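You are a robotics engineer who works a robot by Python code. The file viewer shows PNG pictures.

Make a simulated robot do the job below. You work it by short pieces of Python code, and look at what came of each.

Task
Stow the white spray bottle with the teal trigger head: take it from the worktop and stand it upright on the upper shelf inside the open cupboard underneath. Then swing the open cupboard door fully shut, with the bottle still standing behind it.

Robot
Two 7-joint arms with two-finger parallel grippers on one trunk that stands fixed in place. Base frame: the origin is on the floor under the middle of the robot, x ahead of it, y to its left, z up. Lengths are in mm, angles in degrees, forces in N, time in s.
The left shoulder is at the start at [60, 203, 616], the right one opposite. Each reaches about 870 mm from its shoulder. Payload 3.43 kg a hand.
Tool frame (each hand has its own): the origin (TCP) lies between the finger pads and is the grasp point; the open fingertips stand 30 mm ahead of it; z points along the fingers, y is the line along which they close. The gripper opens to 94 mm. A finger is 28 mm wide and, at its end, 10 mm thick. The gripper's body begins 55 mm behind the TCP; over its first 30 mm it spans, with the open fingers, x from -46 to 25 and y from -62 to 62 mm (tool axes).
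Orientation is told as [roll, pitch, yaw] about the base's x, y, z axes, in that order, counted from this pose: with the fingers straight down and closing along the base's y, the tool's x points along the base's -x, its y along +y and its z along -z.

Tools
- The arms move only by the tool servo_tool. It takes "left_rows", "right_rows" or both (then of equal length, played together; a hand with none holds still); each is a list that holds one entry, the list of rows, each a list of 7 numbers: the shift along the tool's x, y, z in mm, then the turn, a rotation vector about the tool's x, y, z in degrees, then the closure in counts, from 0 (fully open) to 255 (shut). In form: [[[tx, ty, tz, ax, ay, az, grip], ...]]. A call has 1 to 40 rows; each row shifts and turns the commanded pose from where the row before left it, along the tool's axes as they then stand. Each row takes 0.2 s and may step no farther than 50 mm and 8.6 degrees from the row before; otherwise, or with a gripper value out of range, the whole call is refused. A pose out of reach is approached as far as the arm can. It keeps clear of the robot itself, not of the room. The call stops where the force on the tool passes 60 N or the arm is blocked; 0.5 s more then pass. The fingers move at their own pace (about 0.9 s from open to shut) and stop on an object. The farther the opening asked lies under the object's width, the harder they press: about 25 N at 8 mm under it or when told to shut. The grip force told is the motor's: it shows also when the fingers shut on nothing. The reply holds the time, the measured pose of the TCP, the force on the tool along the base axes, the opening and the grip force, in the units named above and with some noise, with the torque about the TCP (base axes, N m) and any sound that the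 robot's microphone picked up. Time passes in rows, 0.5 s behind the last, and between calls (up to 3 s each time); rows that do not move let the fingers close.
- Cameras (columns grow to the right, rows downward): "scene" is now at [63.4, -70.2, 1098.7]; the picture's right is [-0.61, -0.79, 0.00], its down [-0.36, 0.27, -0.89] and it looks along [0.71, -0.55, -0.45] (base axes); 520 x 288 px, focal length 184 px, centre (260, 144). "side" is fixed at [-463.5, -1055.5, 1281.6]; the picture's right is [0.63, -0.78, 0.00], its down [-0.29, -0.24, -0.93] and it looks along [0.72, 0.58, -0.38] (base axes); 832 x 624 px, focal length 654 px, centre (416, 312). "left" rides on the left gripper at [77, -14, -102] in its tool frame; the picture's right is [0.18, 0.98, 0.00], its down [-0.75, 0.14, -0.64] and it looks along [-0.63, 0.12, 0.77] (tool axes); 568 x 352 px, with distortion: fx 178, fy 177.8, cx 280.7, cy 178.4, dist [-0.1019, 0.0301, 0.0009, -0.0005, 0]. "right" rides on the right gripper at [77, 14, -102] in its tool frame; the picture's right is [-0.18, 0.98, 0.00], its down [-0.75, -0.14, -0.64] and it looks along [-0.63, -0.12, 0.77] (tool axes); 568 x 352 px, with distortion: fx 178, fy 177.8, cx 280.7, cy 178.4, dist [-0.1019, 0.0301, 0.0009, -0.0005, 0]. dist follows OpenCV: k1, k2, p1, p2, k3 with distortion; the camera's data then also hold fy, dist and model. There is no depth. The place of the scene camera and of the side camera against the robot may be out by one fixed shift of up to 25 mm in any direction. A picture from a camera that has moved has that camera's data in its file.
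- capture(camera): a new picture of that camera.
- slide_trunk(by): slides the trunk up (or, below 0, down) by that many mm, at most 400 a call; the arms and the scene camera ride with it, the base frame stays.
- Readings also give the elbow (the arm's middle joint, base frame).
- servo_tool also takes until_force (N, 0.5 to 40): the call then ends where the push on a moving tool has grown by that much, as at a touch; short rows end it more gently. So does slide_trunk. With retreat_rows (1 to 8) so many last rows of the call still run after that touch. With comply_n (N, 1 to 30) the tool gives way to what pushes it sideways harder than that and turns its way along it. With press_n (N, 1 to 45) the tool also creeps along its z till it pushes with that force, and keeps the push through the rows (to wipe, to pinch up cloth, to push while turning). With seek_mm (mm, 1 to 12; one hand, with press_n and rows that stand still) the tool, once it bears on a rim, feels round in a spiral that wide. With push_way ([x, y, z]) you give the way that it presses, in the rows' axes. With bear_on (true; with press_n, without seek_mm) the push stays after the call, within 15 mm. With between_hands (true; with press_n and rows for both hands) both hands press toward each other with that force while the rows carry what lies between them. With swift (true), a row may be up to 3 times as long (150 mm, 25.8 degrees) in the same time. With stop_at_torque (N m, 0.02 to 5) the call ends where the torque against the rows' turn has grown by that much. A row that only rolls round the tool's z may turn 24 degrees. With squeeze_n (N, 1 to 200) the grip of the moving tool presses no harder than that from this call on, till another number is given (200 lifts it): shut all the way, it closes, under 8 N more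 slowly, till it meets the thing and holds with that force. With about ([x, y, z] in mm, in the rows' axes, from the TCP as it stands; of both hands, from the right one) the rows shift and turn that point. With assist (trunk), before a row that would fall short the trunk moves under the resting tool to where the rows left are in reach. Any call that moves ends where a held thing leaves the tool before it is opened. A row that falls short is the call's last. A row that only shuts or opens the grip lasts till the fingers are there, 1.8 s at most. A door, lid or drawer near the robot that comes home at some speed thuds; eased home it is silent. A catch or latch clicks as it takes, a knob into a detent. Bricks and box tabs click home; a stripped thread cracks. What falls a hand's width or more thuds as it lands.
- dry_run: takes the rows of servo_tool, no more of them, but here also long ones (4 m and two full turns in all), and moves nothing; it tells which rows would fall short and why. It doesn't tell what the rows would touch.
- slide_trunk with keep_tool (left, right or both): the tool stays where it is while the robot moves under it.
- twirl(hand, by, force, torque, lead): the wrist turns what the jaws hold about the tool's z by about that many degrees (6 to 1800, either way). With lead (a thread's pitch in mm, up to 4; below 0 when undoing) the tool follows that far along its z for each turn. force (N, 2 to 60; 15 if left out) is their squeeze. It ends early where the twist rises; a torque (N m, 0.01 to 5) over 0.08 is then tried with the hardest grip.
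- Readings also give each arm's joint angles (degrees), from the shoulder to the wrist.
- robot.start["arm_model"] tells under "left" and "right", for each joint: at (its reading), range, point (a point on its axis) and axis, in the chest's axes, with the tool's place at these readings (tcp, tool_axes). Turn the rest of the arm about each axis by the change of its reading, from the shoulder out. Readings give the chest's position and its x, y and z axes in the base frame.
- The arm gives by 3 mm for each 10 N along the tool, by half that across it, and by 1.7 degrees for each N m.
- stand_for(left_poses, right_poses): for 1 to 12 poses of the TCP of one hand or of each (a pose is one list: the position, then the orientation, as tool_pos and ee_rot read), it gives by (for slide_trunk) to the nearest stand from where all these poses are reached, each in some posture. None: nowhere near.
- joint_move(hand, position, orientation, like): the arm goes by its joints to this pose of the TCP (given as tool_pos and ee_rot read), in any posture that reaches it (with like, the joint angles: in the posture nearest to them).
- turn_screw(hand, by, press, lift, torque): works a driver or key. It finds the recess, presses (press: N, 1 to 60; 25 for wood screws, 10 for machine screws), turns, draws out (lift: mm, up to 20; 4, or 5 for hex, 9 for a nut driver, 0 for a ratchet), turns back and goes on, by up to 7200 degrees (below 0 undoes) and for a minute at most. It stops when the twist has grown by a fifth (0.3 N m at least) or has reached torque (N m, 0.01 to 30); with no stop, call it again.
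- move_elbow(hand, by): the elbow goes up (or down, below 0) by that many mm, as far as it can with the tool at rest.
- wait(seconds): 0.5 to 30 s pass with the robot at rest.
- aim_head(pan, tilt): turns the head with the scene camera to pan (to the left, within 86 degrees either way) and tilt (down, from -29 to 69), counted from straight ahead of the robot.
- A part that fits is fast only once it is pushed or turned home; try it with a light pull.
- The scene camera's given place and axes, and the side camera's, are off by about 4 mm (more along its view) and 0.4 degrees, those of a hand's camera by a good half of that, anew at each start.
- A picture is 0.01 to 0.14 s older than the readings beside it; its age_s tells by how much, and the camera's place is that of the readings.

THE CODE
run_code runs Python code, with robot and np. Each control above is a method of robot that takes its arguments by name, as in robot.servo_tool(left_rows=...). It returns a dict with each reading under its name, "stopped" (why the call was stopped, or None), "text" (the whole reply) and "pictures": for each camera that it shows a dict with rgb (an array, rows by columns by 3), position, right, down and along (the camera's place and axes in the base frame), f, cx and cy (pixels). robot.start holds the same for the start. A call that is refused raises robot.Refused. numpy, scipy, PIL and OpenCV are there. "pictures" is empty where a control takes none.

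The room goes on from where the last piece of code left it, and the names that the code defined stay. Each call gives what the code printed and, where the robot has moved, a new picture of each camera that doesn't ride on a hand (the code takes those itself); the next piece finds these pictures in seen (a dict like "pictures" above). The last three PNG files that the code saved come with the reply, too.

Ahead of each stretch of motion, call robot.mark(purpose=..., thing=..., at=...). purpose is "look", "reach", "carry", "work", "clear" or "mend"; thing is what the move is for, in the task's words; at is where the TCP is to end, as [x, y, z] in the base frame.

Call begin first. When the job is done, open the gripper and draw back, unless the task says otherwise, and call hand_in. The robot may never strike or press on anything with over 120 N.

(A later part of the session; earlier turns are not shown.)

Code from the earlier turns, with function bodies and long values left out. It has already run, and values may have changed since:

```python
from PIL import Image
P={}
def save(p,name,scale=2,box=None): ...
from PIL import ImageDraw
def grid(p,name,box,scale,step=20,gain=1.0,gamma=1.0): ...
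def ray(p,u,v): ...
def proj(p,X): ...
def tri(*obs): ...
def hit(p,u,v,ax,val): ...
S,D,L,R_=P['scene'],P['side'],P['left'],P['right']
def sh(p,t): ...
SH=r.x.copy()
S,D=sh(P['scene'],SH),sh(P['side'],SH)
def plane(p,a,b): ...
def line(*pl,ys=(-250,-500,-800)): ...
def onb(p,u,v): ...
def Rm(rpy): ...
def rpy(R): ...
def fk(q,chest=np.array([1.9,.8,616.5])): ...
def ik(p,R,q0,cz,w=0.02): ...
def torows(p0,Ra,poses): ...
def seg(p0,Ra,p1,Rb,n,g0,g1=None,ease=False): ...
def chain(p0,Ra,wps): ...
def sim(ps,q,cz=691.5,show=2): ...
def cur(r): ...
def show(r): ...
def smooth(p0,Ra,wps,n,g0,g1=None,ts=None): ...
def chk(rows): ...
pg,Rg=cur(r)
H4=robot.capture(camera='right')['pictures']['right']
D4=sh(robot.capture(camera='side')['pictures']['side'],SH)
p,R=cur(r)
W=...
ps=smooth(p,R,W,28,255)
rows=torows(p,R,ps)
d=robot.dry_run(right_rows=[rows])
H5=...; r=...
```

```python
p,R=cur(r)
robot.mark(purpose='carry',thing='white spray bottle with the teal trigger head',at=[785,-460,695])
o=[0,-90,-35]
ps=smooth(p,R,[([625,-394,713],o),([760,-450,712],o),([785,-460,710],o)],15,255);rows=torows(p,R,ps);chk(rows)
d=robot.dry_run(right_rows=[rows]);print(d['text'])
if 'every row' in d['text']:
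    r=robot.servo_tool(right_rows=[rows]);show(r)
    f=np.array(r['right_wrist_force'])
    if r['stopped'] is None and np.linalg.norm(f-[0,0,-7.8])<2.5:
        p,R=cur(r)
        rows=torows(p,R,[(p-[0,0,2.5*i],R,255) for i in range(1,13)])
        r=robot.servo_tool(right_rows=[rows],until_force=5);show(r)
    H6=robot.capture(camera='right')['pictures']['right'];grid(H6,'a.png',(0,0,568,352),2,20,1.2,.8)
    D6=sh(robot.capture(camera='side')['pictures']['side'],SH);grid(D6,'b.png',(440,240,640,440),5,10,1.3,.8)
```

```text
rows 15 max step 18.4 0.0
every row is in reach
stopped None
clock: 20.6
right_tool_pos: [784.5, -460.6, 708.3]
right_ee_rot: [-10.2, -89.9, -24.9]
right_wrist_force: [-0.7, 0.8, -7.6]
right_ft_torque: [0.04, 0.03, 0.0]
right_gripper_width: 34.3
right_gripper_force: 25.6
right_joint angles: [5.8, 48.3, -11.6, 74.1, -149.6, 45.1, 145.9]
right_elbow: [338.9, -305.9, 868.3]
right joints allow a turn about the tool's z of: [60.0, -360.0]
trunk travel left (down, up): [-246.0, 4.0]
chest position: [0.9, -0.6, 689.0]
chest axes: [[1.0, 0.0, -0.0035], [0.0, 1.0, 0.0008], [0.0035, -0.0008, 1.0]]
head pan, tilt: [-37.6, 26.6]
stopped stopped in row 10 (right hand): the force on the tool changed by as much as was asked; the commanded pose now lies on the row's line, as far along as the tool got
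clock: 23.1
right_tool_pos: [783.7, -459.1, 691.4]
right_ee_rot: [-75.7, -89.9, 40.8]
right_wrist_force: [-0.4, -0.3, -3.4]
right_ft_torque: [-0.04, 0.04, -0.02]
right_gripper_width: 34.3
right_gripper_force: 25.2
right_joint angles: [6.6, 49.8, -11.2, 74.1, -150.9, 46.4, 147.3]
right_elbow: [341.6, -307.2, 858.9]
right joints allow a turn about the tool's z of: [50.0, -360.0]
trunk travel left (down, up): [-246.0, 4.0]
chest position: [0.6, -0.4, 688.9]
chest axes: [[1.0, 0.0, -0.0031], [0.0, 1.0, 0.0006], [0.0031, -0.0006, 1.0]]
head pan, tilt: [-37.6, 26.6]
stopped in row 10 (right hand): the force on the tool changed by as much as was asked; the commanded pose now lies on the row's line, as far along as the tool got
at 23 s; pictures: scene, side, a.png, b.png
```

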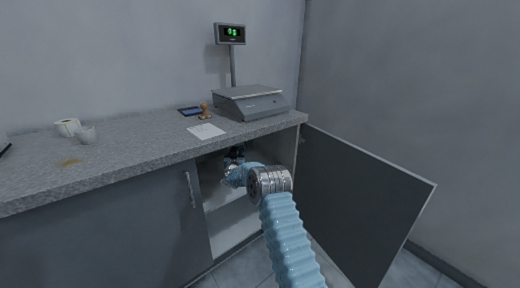

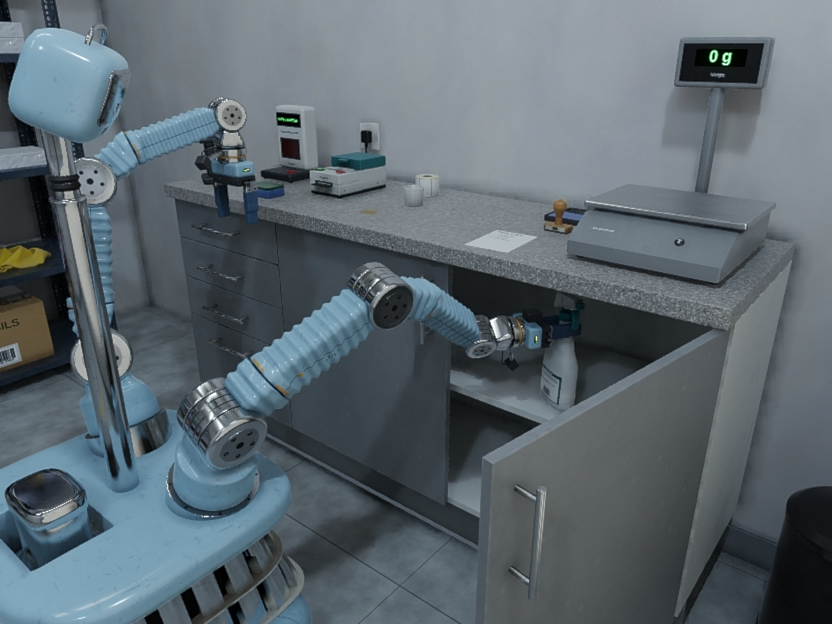

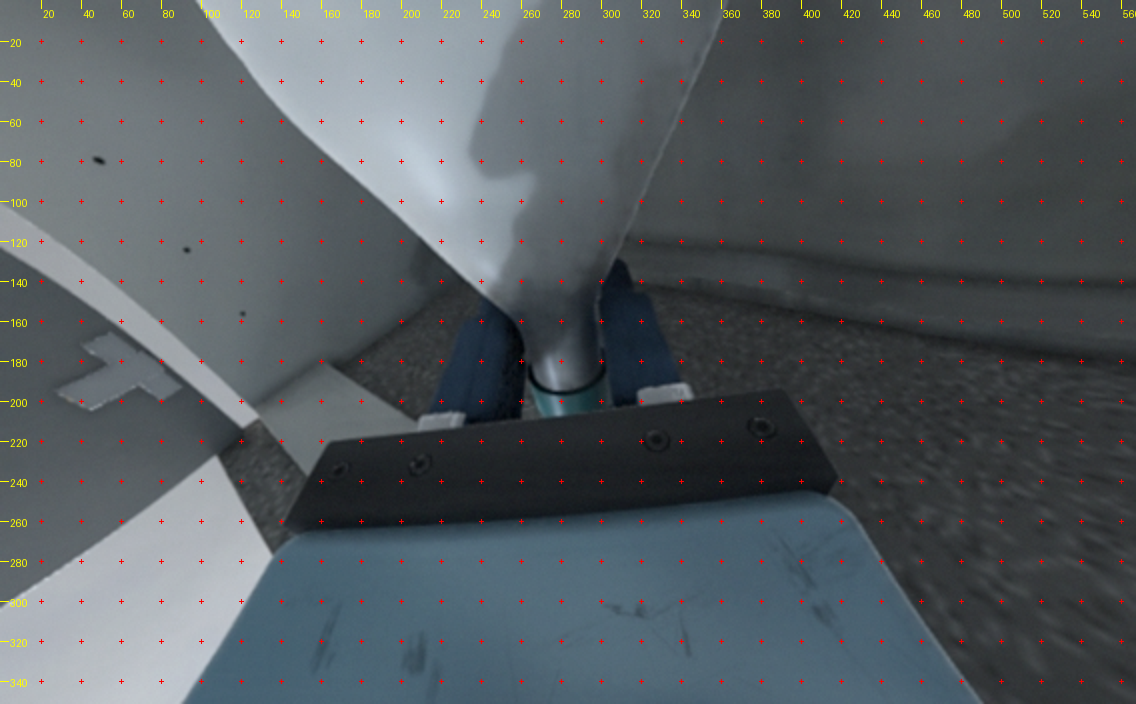

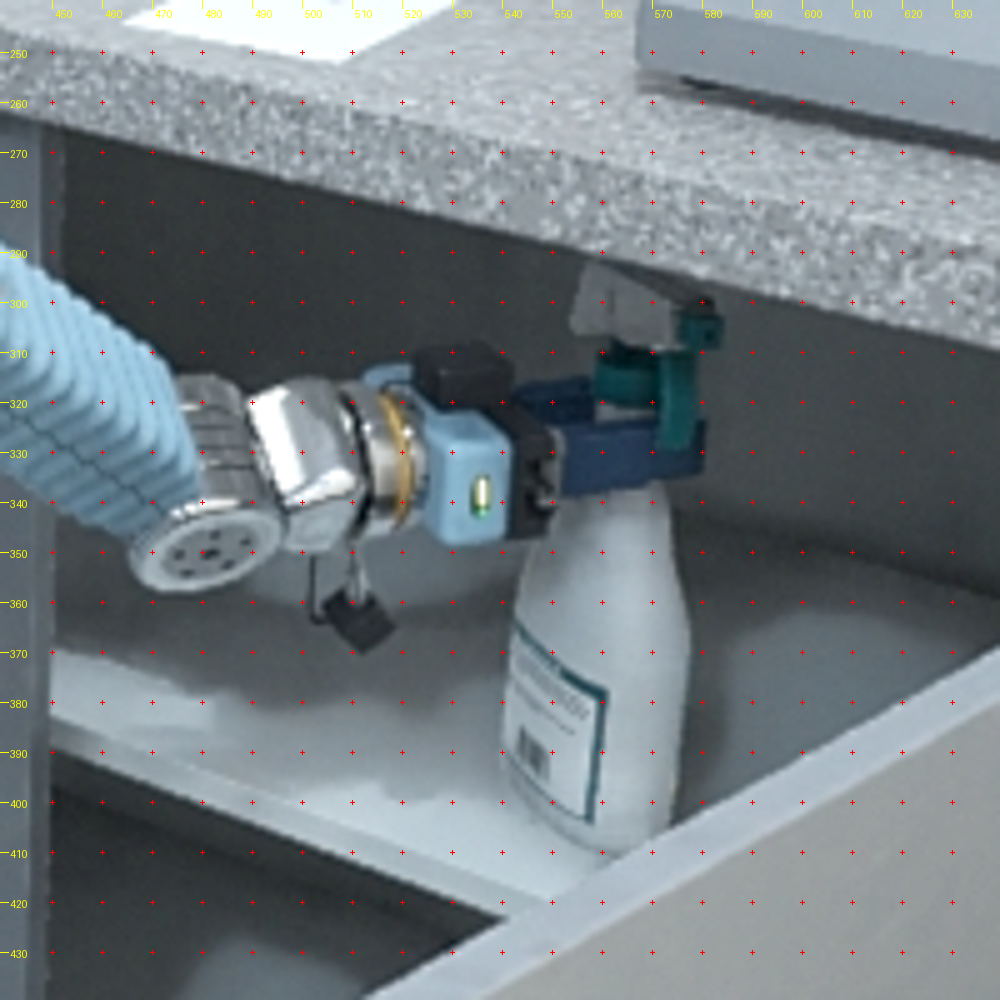

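```python
Hh=np.array([665.,-820,0]);TH0=80.0
def er(th): t=np.radians(th);return np.array([-np.sin(t),np.cos(t),0])
def en(th): t=np.radians(th);return np.array([-np.cos(t),-np.sin(t),0])
def todoor(X,th): X=np.atleast_2d(X)-Hh;return np.c_[X@er(th),X@en(th),X[:,2]]
for u,v in [(515,486),(510,568),(493,463.5)]:
    o_,d_=ray(D,u,v);print(todoor(o_+d_*((Hh-o_)@en(TH0))/(d_@en(TH0)),TH0))
def box(a,b,st=6):
    ax=[np.linspace(a[i],b[i],max(2,int((b[i]-a[i])/st)+1)) for i in range(3)]
    return np.array(np.meshgrid(*ax)).reshape(3,-1).T
FING=np.r_[box([-14,-10,3],[14,10,30],3),box([-15,-16,-55],[15,16,3],3)]
BODY=np.r_[box([-46,-62,-85],[25,62,-55],8),box([-46,-55,-135],[35,55,-85],10),box([55,-8,-130],[105,36,-85],8),box([-45,-45,-245],[45,45,-135],15)]
def dbox(X,a,b):
    q=np.maximum(np.array(a)-X,X-np.array(b));return np.linalg.norm(np.maximum(q,0),axis=1)+np.minimum(q.max(1),0)
def ddoor(X,th): return dbox(todoor(X,th),[0,-19,155],[594,0,825])
def dhand(X,th): return dbox(todoor(X,th),[538,0,620],[554,43,795])
def dtop(X): return np.minimum(dbox(np.atleast_2d(X),[641,-825,828],[1150,900,867]),dbox(np.atleast_2d(X),[663,-226,0],[1150,900,828]))
def clr(p,R,q,th):
    F=FING@R.T+p;B=BODY@R.T+p;pp=fk(q,np.array([2,0,690.]))[2]
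    fa=np.linspace(pp[3],pp[5],12);ua=np.linspace(pp[1],pp[3],12)
    h2=lambda X:dbox(X,[620,-187,620],[665,-171,795])
    return np.array([ddoor(F,th).min(),dhand(F,th).min(),min(ddoor(B,th).min(),dhand(B,th).min()),min(dtop(np.r_[F,B]).min(),h2(B).min()),ddoor(fa,th).min()-55,ddoor(ua,th).min()-75])
def ori(th):
    u=np.clip((TH0-th)/TH0,0,1)
    return Rm([np.interp(u,[0,.25,.6,1],[2,10,6,0]),-22-33*u,np.interp(u,[0,1],[-10,-8])])
def pushpose(th,gap=0,rr=492,z=788):
    R=ori(th);p=Hh+rr*er(th)+[0,0,z]-30*R[:,2]
    F=todoor(FING@R.T+p,th);F=F[F[:,2]<824]
    return p+(gap-F[:,1].min())*en(th),R
p,R=cur(r);qn=np.array(r['right_joint angles'])
pa,Ra_=pushpose(TH0,20);print(pa)
back=[(p+[0,0,-.5]-dd*R[:,2],R,141) for dd in (6,18,36,58,84)]
W=[([580,-400,715],[0,-85,-36]),([480,-450,800],[0,-62,-38]),([330,-590,885],[-10,-38,-32]),([190,-715,892],[-16,-25,-16]),(pa+[0,4,50],[-8,-22,-10]),(pa,Ra_)]
ps=back+smooth(back[-1][0],R,W,30,141,255)
Q=sim(ps,qn,690,show=0)
for i,((a,B,g),q) in enumerate(zip(ps,Q)):
    if i%2==0 or i>24: print(i,a,q,clr(a,B,q,TH0))
ths=np.linspace(TH0,0,17);pp_=[(*pushpose(t),255) for t in ths]
Q2=sim(pp_,Q[-1],690,show=0)
for t,(a,B,g),q in zip(ths,pp_,Q2): print(t,a,q,clr(a,B,q,t))
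rows=torows(p,R,ps);chk(rows)
print(robot.dry_run(right_rows=[rows])['text'])
print(robot.dry_run(right_rows=[torows(p,R,ps[::2]+pp_)])['text'])
```

```text
[[549.7  -0.  771.7]]
[[548.2   0.  641.5]]
[[592.8  -0.  824.7]]
[ 163.1 -768.2  815.8]
0 [ 778.8 -455.7  690.9] [   6.6   49.7  -11.2   75.6 -151.4   47.3  147.9] [345.4 656.5 326.4  77.1 377.  357. ]
2 [ 754.2 -438.5  690.9] [   5.    46.   -11.    84.3 -152.2   52.2  149.3] [353.3 642.5 339.1  77.1 379.3 359.3]
4 [ 714.8 -411.   690.9] [   2.5   41.   -10.5   96.5 -152.3   59.3  150.9] [370.7 622.5 359.3  68.4 384.3 364.3]
6 [ 683.7 -405.5  692.3] [   1.8   36.8  -10.5  104.3 -152.3   62.   151.8] [370.6 599.6 359.4  79.9 382.4 362.4]
8 [ 626.  -400.6  701.9] [   0.8   28.3  -10.6  117.1 -152.1   64.8  152.5] [365.  556.4 354.   80.2 377.3 357.6]
10 [ 575.6 -400.1  716.6] [  -0.1   19.5  -10.8  126.8 -150.5   64.1  151. ] [356.2 518.4 345.2  91.7 371.1 351.6]
12 [ 533.  -414.   748.4] [  -1.4    5.9  -10.9  130.  -139.3   49.8  138. ] [334.2 478.5 321.  105.6 360.7 342. ]
14 [ 494.2 -440.3  788.5] [  -0.5   -6.   -10.5  126.8 -115.7   36.4  111. ] [301.  433.3 286.1 121.  348.4 339.4]
16 [ 455.1 -468.1  817.9] [ -0.6 -13.7 -12.3 122.3 -88.2  33.7  79. ] [266.6 389.2 256.1 154.6 333.2 342.3]
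18 [ 417.  -502.7  845.9] [ -4.7 -18.8 -18.2 115.6 -67.8  39.5  51.9] [226.3 343.4 225.7 192.7 309.  338.9]
20 [ 379.1 -541.5  869.5] [ -8.5 -21.5 -24.2 107.2 -56.   48.7  32.9] [184.4 294.5 193.5 231.8 287.  332.3]
22 [ 340.1 -580.6  883.6] [-10.8 -22.3 -30.   98.7 -49.3  57.4  18.9] [143.4 245.3 163.6 269.2 266.6 326.3]
24 [ 297.4 -617.5  887.6] [-13.3 -24.3 -36.7  92.7 -45.8  62.8   5. ] [104.6 194.  135.  308.3 241.8 319.6]
25 [ 274.1 -635.8  889.1] [-14.9 -25.5 -40.1  89.6 -44.8  65.4  -2.1] [ 84.9 166.7 124.3 330.5 230.3 315.2]
26 [ 250.9 -654.4  890.3] [-16.8 -26.5 -43.7  86.  -44.   68.2  -9.1] [ 65.6 140.2 117.4 352.9 220.2 309.7]
27 [ 228.6 -673.3  891.2] [-19.3 -27.1 -47.8  81.7 -43.4  71.1 -16. ] [ 48.7 116.2 114.4 374.5 211.2 302.3]
28 [ 208.4 -692.9  891.8] [-22.7 -27.3 -52.7  76.8 -43.   74.  -22.7] [ 38.2  96.5 111.1 394.1 201.9 292.2]
29 [ 191.2 -713.4  892. ] [-27.7 -27.3 -58.6  71.  -43.1  77.1 -29.2] [ 32.8  83.7 105.6 410.9 192.8 278. ]
30 [ 175.  -739.6  885.7] [-40.6 -29.4 -68.6  59.7 -43.8  84.7 -37.7] [ 26.4  69.9  95.7 430.2 170.7 240.2]
31 [ 163.7 -762.2  870. ] [-53.3 -32.8 -76.5  48.1 -46.6  92.6 -45.4] [ 27.1  52.7  79.2 443.5 141.2 199.1]
32 [ 163.1 -766.7  848.4] [-59.6 -35.8 -79.8  42.9 -47.1  97.5 -48.3] [ 23.6  38.5  61.8 445.6 115.4 175.1]
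33 [ 163.1 -768.   827.5] [-61.6 -38.1 -80.9  41.8 -46.9  99.4 -49.2] [ 19.9  30.4  44.2 446.4  95.5 163.3]
34 [ 163.1 -768.2  815.8] [-62.2 -39.4 -81.3  41.8 -46.6 100.  -49.5] [ 20.   25.2  33.6 446.9  85.2 158.4]
80.0 [ 166.6 -748.5  815.8] [-54.6 -38.7 -76.8  51.8 -44.   96.3 -45.6] [ -0.   25.2  33.1 443.4  95.4 182.1]
75.0 [ 173.7 -706.4  815.3] [-43.2 -39.7 -67.3  66.2 -39.9  91.6 -39.9] [  0.   23.3  31.9 440.3  99.3 188. ]
70.0 [ 184.7 -664.8  814.8] [-35.7 -41.5 -59.6  77.4 -37.1  87.8 -34.8] [  0.   21.7  30.9 430.4 103.4 196.8]
65.0 [ 199.2 -625.3  814.2] [-31.  -43.4 -53.6  86.4 -34.9  84.3 -30.1] [  0.   20.4  30.5 415.3 109.3 200.1]
60.0 [ 216.8 -588.1  813.5] [-28.5 -44.9 -49.1  94.  -32.8  80.6 -25.8] [ -0.   19.4  30.8 397.2 119.1 199.5]
55.0 [ 237.7 -551.2  813. ] [-25.6 -45.6 -44.1 102.2 -32.6  74.8 -20.4] [ -0.   18.3  29.  375.7 128.3 198.4]
50.0 [ 261.9 -516.2  812.5] [-24.  -45.3 -39.9 109.  -32.6  68.8 -14.9] [ -0.   17.4  27.6 351.1 135.3 195.4]
45.0 [ 289.  -483.4  811.9] [-23.3 -43.8 -36.5 114.5 -32.8  62.5  -9.4] [ -0.   16.9  28.9 323.5 138.4 194.7]
40.0 [ 319.  -453.   811.3] [-23.1 -40.9 -33.7 118.6 -33.4  55.9  -3.9] [  0.   16.6  32.6 293.1 141.4 200.2]
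35.0 [ 351.6 -425.4  810.6] [-23.1 -36.6 -31.4 121.2 -34.2  49.1   1.5] [ -0.   16.5  36.9 260.1 144.8 219.1]
30.0 [ 386.7 -400.6  810. ] [-23.  -31.1 -29.4 122.5 -35.4  42.3   6.9] [  0.   16.7  40.8 224.8 148.3 248.9]
25.0 [ 423.8 -379.   809.3] [-22.4 -24.7 -27.5 122.3 -37.1  35.8  12.4] [  0.   17.1  43.3 187.6 151.9 286.9]
20.0 [ 462.9 -360.8  808.5] [-21.5 -17.7 -25.7 120.7 -39.3  30.   17.9] [  0.   17.9  42.9 148.7 155.5 330.4]
15.0 [ 503.5 -346.1  807.7] [-20.6 -10.6 -24.2 117.6 -42.1  25.1  23.6] [ -0.   19.   43.  108.8 159.1 377.6]
10.0 [ 545.3 -335.1  806.9] [-20.2  -3.4 -23.7 113.3 -45.3  21.3  29.1] [ -0.   20.5  43.9  69.  162.4 419.3]
5.0 [ 588.  -327.9  806.1] [-20.3   3.8 -24.3 107.7 -47.1  18.1  33.1] [ -0.   22.6  45.1  34.7 165.2 447.9]
0.0 [ 631.3 -324.6  805.2] [-19.3  11.  -24.5 101.  -46.6  15.6  34.4] [  0.   25.   46.8   8.  167.5 463.5]
rows 35 max step 31.5 5.6
every row is in reach
every row is in reach
at 23 s; pictures: scene, side
```

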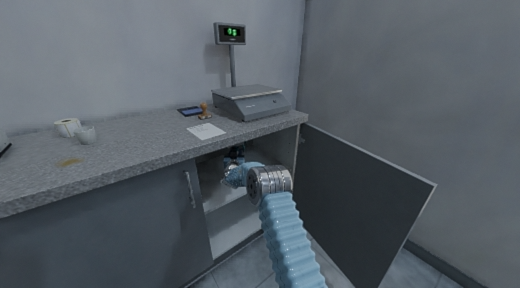

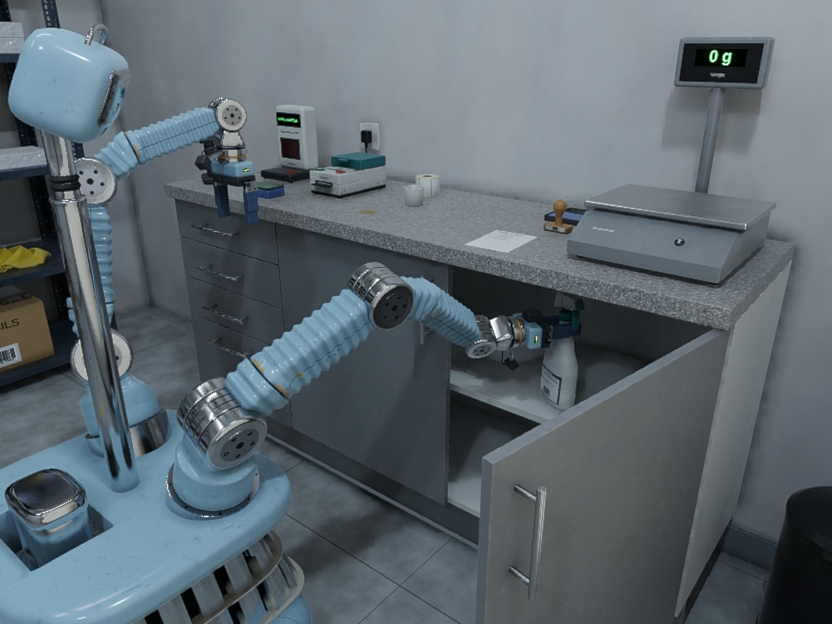

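```python
p,R=cur(r)
robot.mark(purpose='clear',thing='white spray bottle with the teal trigger head',at=(p-90*R[:,2]).tolist())
r=robot.servo_tool(right_rows=[[[1,0,0,0,0,0,255],[0,0,0,0,0,0,139]]]);show(r)
if r['right_gripper_width']>39:
    r=robot.servo_tool(right_rows=[[[-x,0,-dd,0,0,0,139] for x,dd in ((1,5),(1,10),(0,15),(0,20),(0,20),(0,13),(0,7))]]);show(r)
H7=robot.capture(camera='right')['pictures']['right'];grid(H7,'a.png',(0,0,568,352),2,20,1.2,.8)
D7=sh(robot.capture(camera='side')['pictures']['side'],SH);grid(D7,'b.png',(440,240,640,440),5,10,1.3,.8)
```

```text
stopped None
clock: 23.7
right_tool_pos: [783.8, -460.4, 691.4]
right_ee_rot: [-68.5, -90.0, 33.5]
right_wrist_force: [-0.7, 0.0, -0.5]
right_ft_torque: [-0.01, -0.03, 0.02]
right_gripper_width: 42.4
right_gripper_force: 0.0
right_joint angles: [6.8, 50.0, -11.2, 73.9, -151.0, 46.3, 147.3]
right_elbow: [345.1, -305.6, 858.5]
right joints allow a turn about the tool's z of: [50.0, -360.0]
trunk travel left (down, up): [-246.0, 4.0]
chest position: [0.4, -0.3, 689.0]
chest axes: [[1.0, 0.0, -0.0028], [0.0, 1.0, 0.0004], [0.0028, -0.0004, 1.0]]
head pan, tilt: [-37.6, 26.6]
stopped None
clock: 25.6
right_tool_pos: [710.1, -409.9, 693.9]
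right_ee_rot: [-49.1, -89.9, 14.0]
right_wrist_force: [0.0, 0.3, 0.4]
right_ft_torque: [-0.02, -0.02, 0.05]
right_gripper_width: 42.4
right_gripper_force: 0.1
right_joint angles: [2.4, 39.7, -9.8, 97.9, -151.9, 60.1, 150.2]
right_elbow: [305.6, -302.2, 910.7]
right joints allow a turn about the tool's z of: [50.0, -360.0]
trunk travel left (down, up): [-246.0, 4.0]
chest position: [0.1, 0.7, 690.6]
chest axes: [[1.0, 0.0, -0.0026], [0.0, 1.0, 0.0003], [0.0026, -0.0003, 1.0]]
head pan, tilt: [-37.6, 26.6]
at 26 s; pictures: scene, side, a.png, b.png
```

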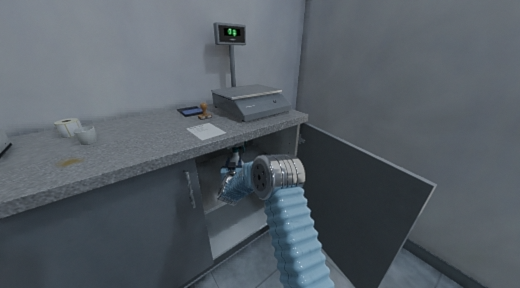

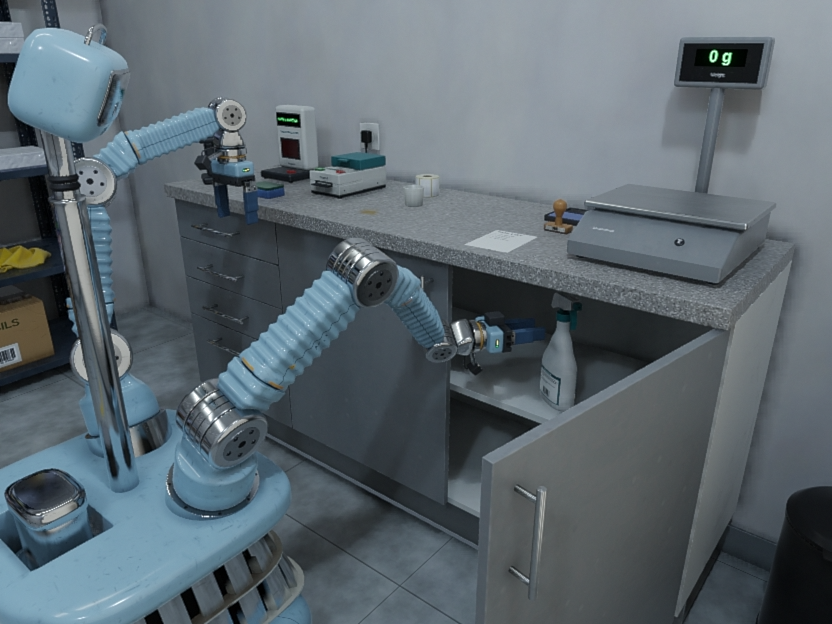

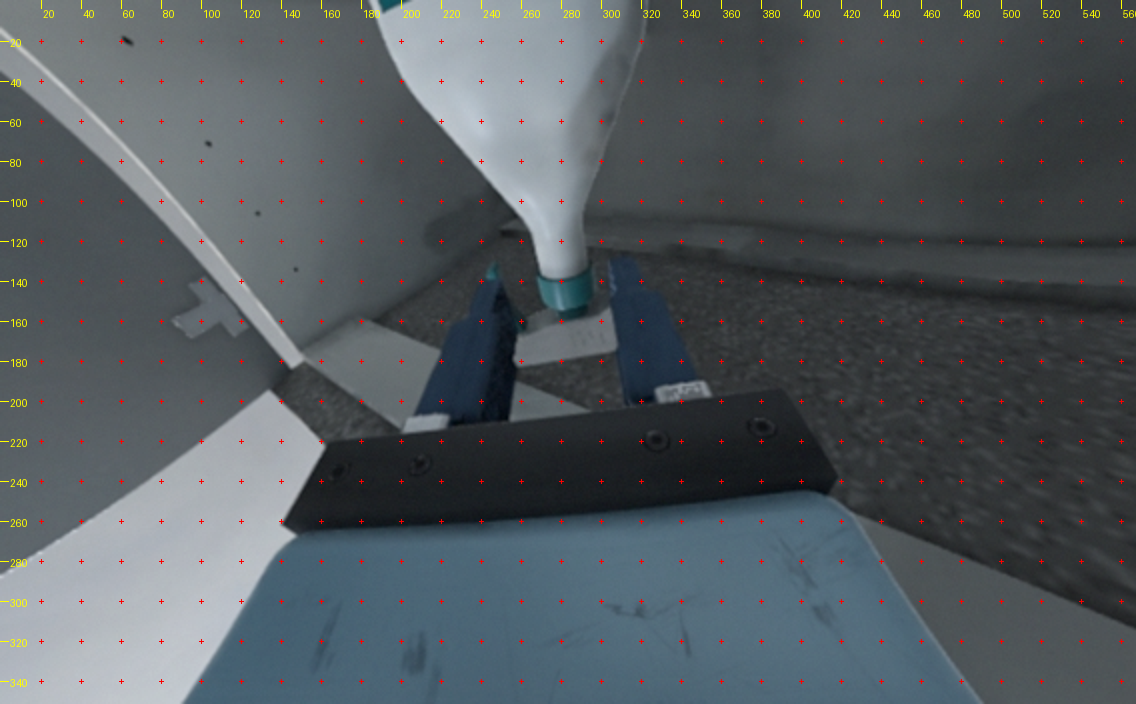

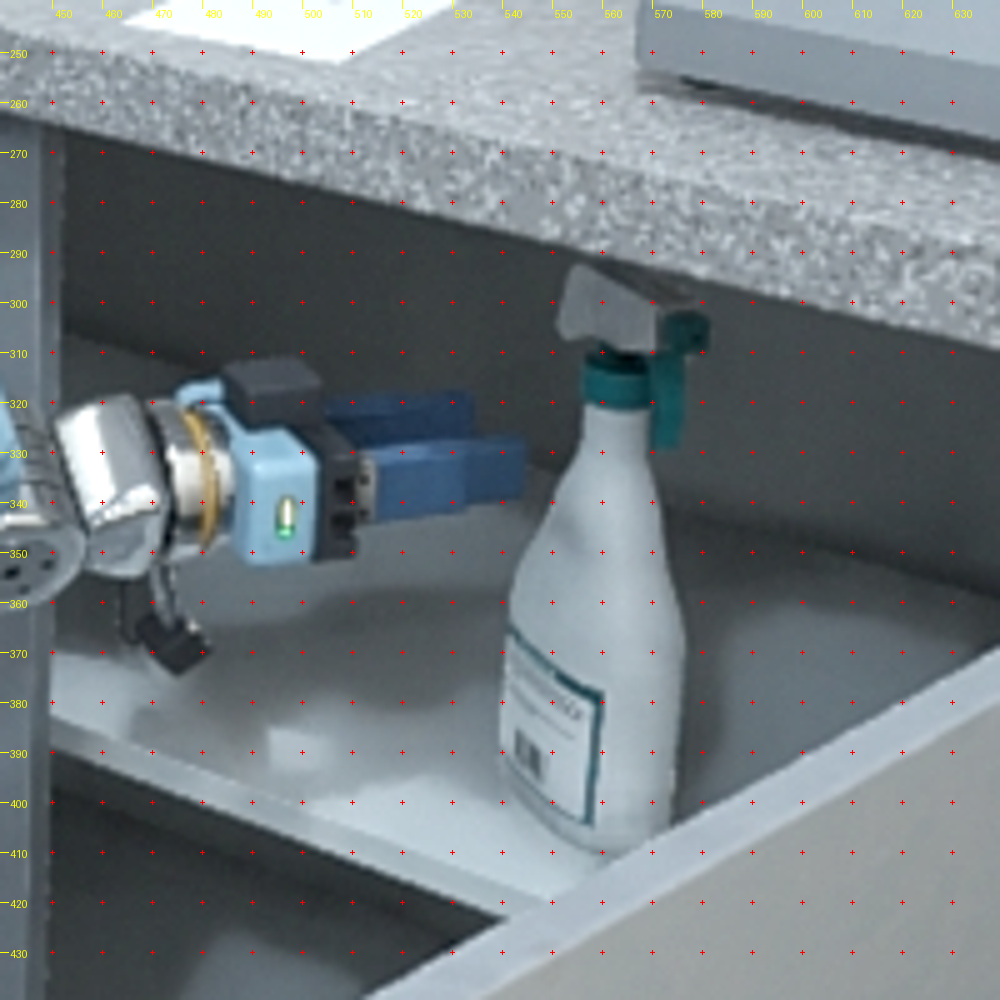

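```python
def pp2(th,gap=0): return pushpose(th,gap,rr=489,z=np.interp(th,[0,10,40,80],[768,770,788,788]))
p,R=cur(r);qn=np.array(r['right_joint angles'])
pa,Ra_=pp2(TH0,18)
W=[([580,-400,715],[0,-85,-36]),([480,-450,800],[0,-62,-38]),([330,-590,885],[-10,-38,-32]),([192,-715,892],[-16,-25,-16]),(pa+[0,4,50],[-8,-22,-10]),(pa,Ra_)]
ps=smooth(p,R,W,28,139,255)
Q=sim(ps,qn,690,show=0);print(np.min([clr(a,B,q,TH0) for (a,B,g),q in zip(ps,Q)],0))
rows=torows(p,R,ps);chk(rows)
d=robot.dry_run(right_rows=[rows]);print(d['text'])
if 'every row' in d['text']:
    robot.mark(purpose='reach',thing='open cupboard door',at=pa.tolist())
    r=robot.servo_tool(right_rows=[rows]);show(r)
    H8=robot.capture(camera='right')['pictures']['right'];grid(H8,'a.png',(0,0,568,352),2,20,1.2,.8)
```

```text
[ 17.9  27.9  33.6  72.9  85.7 159.4]
rows 28 max step 33.5 6.1
every row is in reach
stopped None
clock: 31.6
right_tool_pos: [166.5, -764.1, 812.3]
right_ee_rot: [1.9, -22.1, -10.0]
right_wrist_force: [0.2, 0.5, -0.8]
right_ft_torque: [0.03, 0.0, 0.01]
right_gripper_width: 0.0
right_gripper_force: 18.4
right_joint angles: [-58.9, -36.4, -86.3, 45.5, -38.9, 96.2, -50.4]
right_elbow: [-13.4, -477.0, 886.5]
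right joints allow a turn about the tool's z of: [240.0, -130.0]
trunk travel left (down, up): [-246.0, 4.0]
chest position: [0.9, -0.5, 690.5]
chest axes: [[1.0, 0.0001, -0.0011], [-0.0001, 1.0, 0.0016], [0.0011, -0.0016, 1.0]]
head pan, tilt: [-37.6, 26.6]
at 32 s; pictures: scene, side, a.png
```

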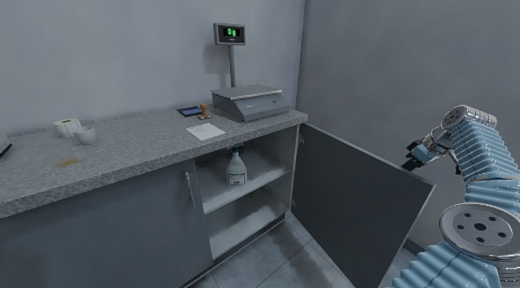

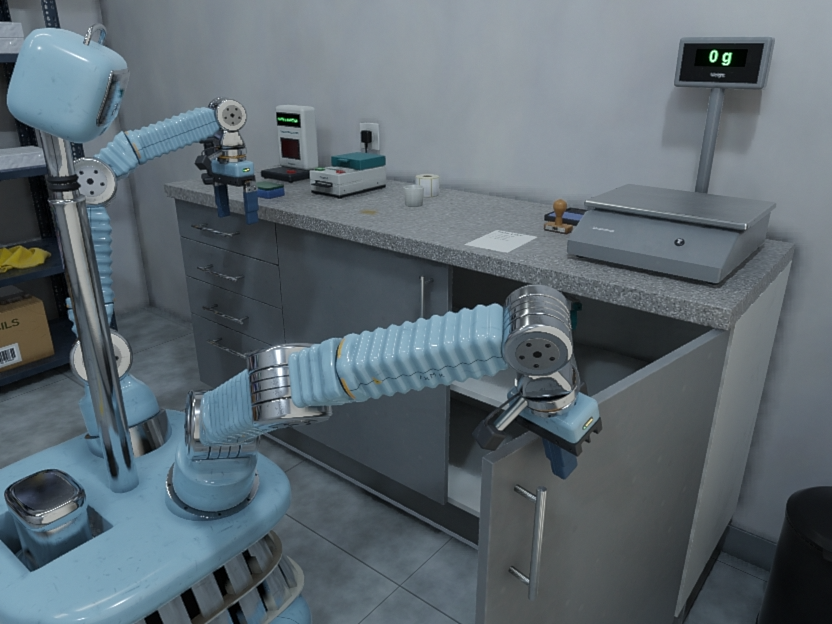

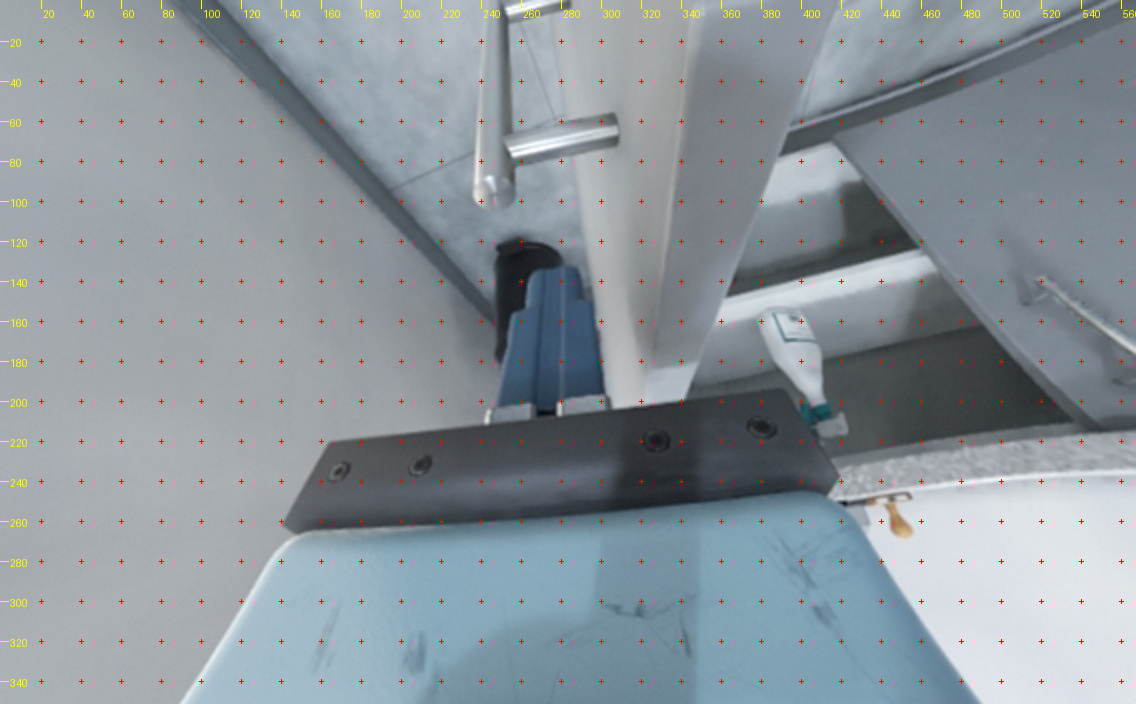

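```python
Dn=sh(seen['side'],SH)
for z in (480,540):
    X=hit(Dn,291,490,2,z);print('deck',X,np.linalg.norm((X-Hh)[:2]))
    X=hit(Dn,270,540,2,z);print('deck',X,np.linalg.norm((X-Hh)[:2]))
for z in (0,150,300,450):
    X=hit(R_,295,5,2,z);Y=hit(L,260,7,2,z);print('base',X,Y,np.linalg.norm((X-Hh)[:2]))
for z in (100,200,300):
    X=hit(D,312,615,2,z);print('base side',X,np.linalg.norm((X-Hh)[:2]))
def overlay(pic,name,sc):
    im=Image.fromarray(np.asarray(pic['rgb']).astype(np.uint8));im=im.resize((int(im.width*sc),int(im.height*sc)),Image.BICUBIC);dr=ImageDraw.Draw(im)
    for z,c in ((155,'red'),(350,'yellow'),(540,'lime')):
        dr.line([tuple((proj(pic,Hh+595*er(t)+[0,0,z])+.5)*sc) for t in np.linspace(0,80,30)],fill=c)
    im.save(name)
overlay(Dn,'a.png',1.3);overlay(R_,'b.png',2)
Ln=robot.capture(camera='left')['pictures']['left'];overlay(Ln,'c.png',2)
p,R=cur(r);qn=np.array(r['right_joint angles'])
v=np.r_[.6,.9,1.3,1.8,2.3,np.full(19,2.8),2.6,2.4,2.2,2,1.8,1.6,1.4,1.2,1,.8,.6];ths=TH0-np.cumsum(v)/v.sum()*76.5
ps=[(*pp2(TH0,g_),255) for g_ in (11,5,0)]+[(*pp2(t),255) for t in ths]
Q=sim(ps,qn,690,show=0)
for t,(a,B,g),q in list(zip(np.r_[80,80,80,ths],ps,Q))[1::3]: print(round(t,1),a,q,clr(a,B,q,t))
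print(clr(*pp2(0),Q[-1],0))
rows=torows(p,R,ps);chk(rows);print(robot.dry_run(right_rows=[rows])['text'])
```

```text
deck [ 187.5 -208.8  480. ] 775.618949706283
deck [  73.  -285.4  480. ] 797.6391830760682
deck [ 137.8 -272.1  540. ] 760.3514498181165
deck [  32.  -342.9  540. ] 792.654240733968
base [ 246.  -109.4    0. ] [254.8  88.3   0. ] 824.9926614389227
base [ 261.9 -121.7  150. ] [269.1 104.1 150. ] 806.2451264707272
base [ 277.9 -134.1  300. ] [283.5 119.8 300. ] 787.5697321756928
base [ 293.8 -146.5  450. ] [297.8 135.5 450. ] 768.9717346382491
base side [ 236.7 -181.4  100. ] 768.8940291887437
base side [ 176.6 -255.   200. ] 746.8184045205385
base side [ 116.4 -328.7  300. ] 736.4425017683777
80.0 [ 168.7 -753.9  815.8] [-56.2 -35.7 -84.8  49.2 -37.8  94.9 -48.9] [  5.   27.9  33.2 441.4  96.3 181.8]
78.5 [ 171.2 -736.6  815.7] [-49.9 -34.9 -80.8  56.2 -35.2  92.  -47. ] [  0.   27.3  32.6 440.  100.6 190.3]
73.2 [ 180.1 -692.3  815.1] [-37.2 -35.  -70.4  70.2 -30.6  86.7 -42.9] [  0.   25.3  31.6 435.3 105.6 199.2]
64.9 [ 202.1 -626.1  814.2] [-25.8 -37.7 -57.2  86.2 -26.9  80.5 -36.2] [ -0.   22.9  30.5 412.4 113.1 204.7]
56.7 [ 232.9 -564.9  813.2] [-19.9 -40.2 -47.4  99.2 -25.1  73.1 -28.9] [  0.   21.2  29.5 380.7 126.5 202.4]
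48.4 [ 272.5 -507.4  812.3] [-16.3 -40.3 -38.7 110.5 -25.1  63.2 -20.4] [ -0.   19.9  27.7 340.3 136.6 195.7]
40.1 [ 320.2 -456.   811.3] [-14.9 -37.1 -32.  118.  -25.5  52.6 -11.7] [  0.   19.2  32.5 291.9 141.3 199.9]
31.9 [ 375.  -412.   805.3] [-14.1 -30.4 -26.9 122.5 -26.7  40.9  -3.1] [ -0.   17.2  36.3 237.3 143.8 236.8]
23.6 [ 435.9 -376.2  799.2] [-12.  -20.6 -21.5 123.  -29.8  29.7   6.5] [ -0.   16.1  34.3 177.5 147.  298.7]
15.9 [ 496.8 -351.3  793.4] [ -8.5 -10.3 -15.7 119.8 -36.6  21.5  18. ] [  0.   18.6  32.8 119.7 150.8 368.8]
10.0 [ 545.8 -338.   788.9] [ -6.9  -2.2 -12.6 115.2 -46.3  17.5  30.2] [  0.   22.1  32.   77.8 153.7 416.6]
5.9 [ 580.9 -331.8  787.4] [ -7.7   3.3 -12.7 110.8 -53.   16.   38.1] [  0.   24.5  33.   54.  156.3 440.3]
3.5 [ 601.2 -329.5  786.5] [ -8.4   6.5 -13.4 107.9 -56.   15.2  41.7] [  0.   25.9  33.8  40.9 157.7 450.6]
[  0.   27.8  35.1  19.5 187.1 482.9]
rows 38 max step 23.7 1.6
every row is in reach
at 32 s; pictures: scene, side, a.png, b.png, c.png
```

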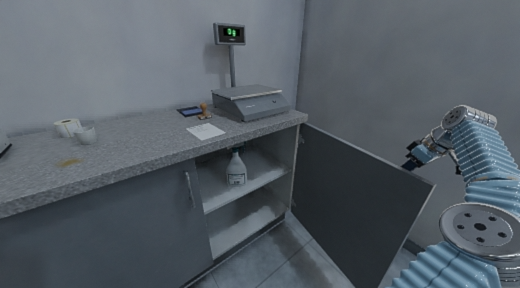

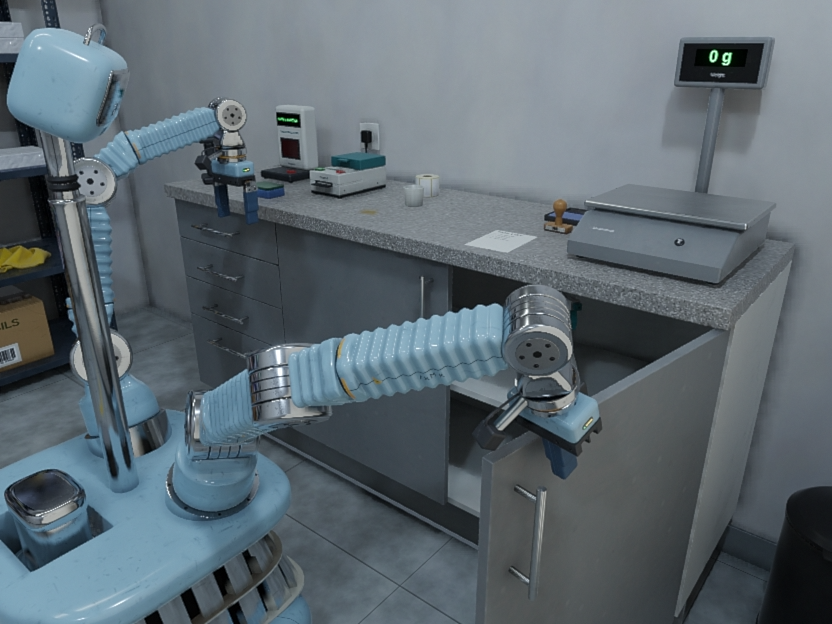

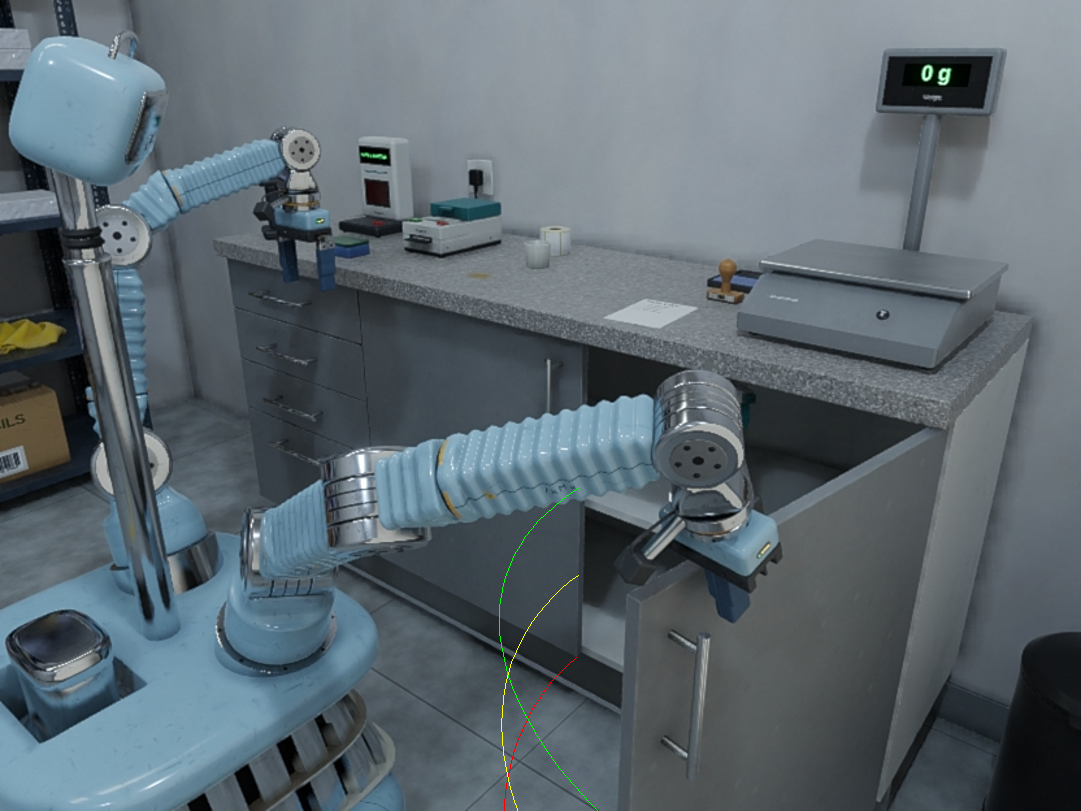

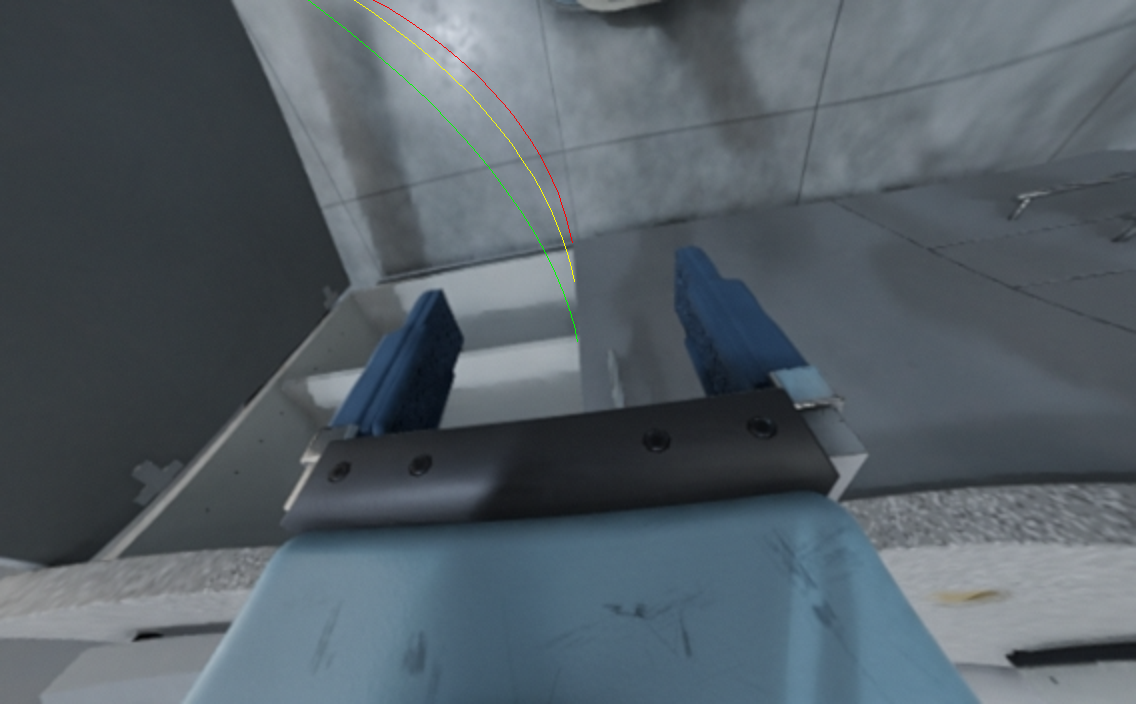

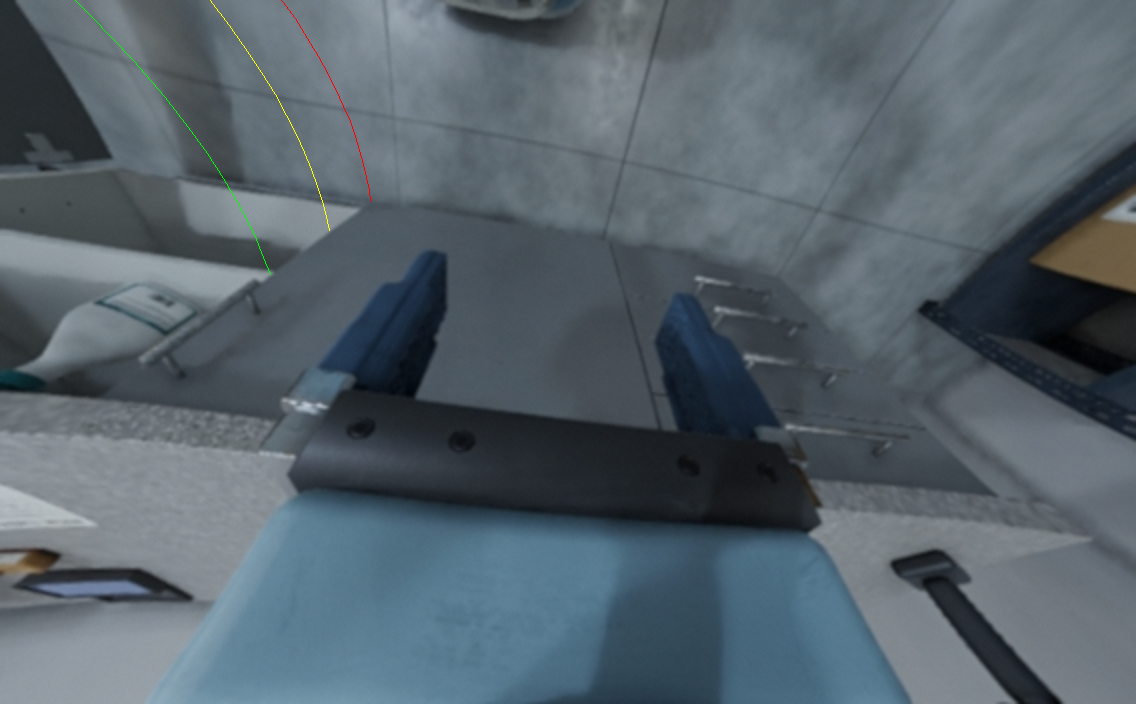

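```python
robot.mark(purpose='work',thing='open cupboard door',at=pp2(0)[0].tolist())
r=robot.servo_tool(right_rows=[rows]);show(r)
H9=robot.capture(camera='right')['pictures']['right'];grid(H9,'a.png',(0,0,568,352),2,20,1.2,.8)
D9=sh(robot.capture(camera='side')['pictures']['side'],SH);grid(D9,'b.png',(380,200,580,400),5,10,1.3,.8)
```

```text
stopped None
clock: 39.6
right_tool_pos: [600.0, -331.7, 788.9]
right_ee_rot: [0.9, -53.6, -8.2]
right_wrist_force: [0.8, 0.6, 0.4]
right_ft_torque: [-0.04, 0.03, 0.01]
right_gripper_width: 0.0
right_gripper_force: 18.3
right_joint angles: [-1.9, 5.7, -6.2, 107.8, -56.2, 16.1, 41.3]
right_elbow: [129.6, -322.3, 1006.6]
right joints allow a turn about the tool's z of: [240.0, -220.0]
trunk travel left (down, up): [-246.0, 4.0]
chest position: [1.0, -0.1, 689.2]
chest axes: [[1.0, 0.0, -0.002], [0.0, 1.0, 0.0003], [0.002, -0.0003, 1.0]]
head pan, tilt: [-37.6, 26.6]
heard: click
at 40 s; pictures: scene, side, a.png, b.png
```

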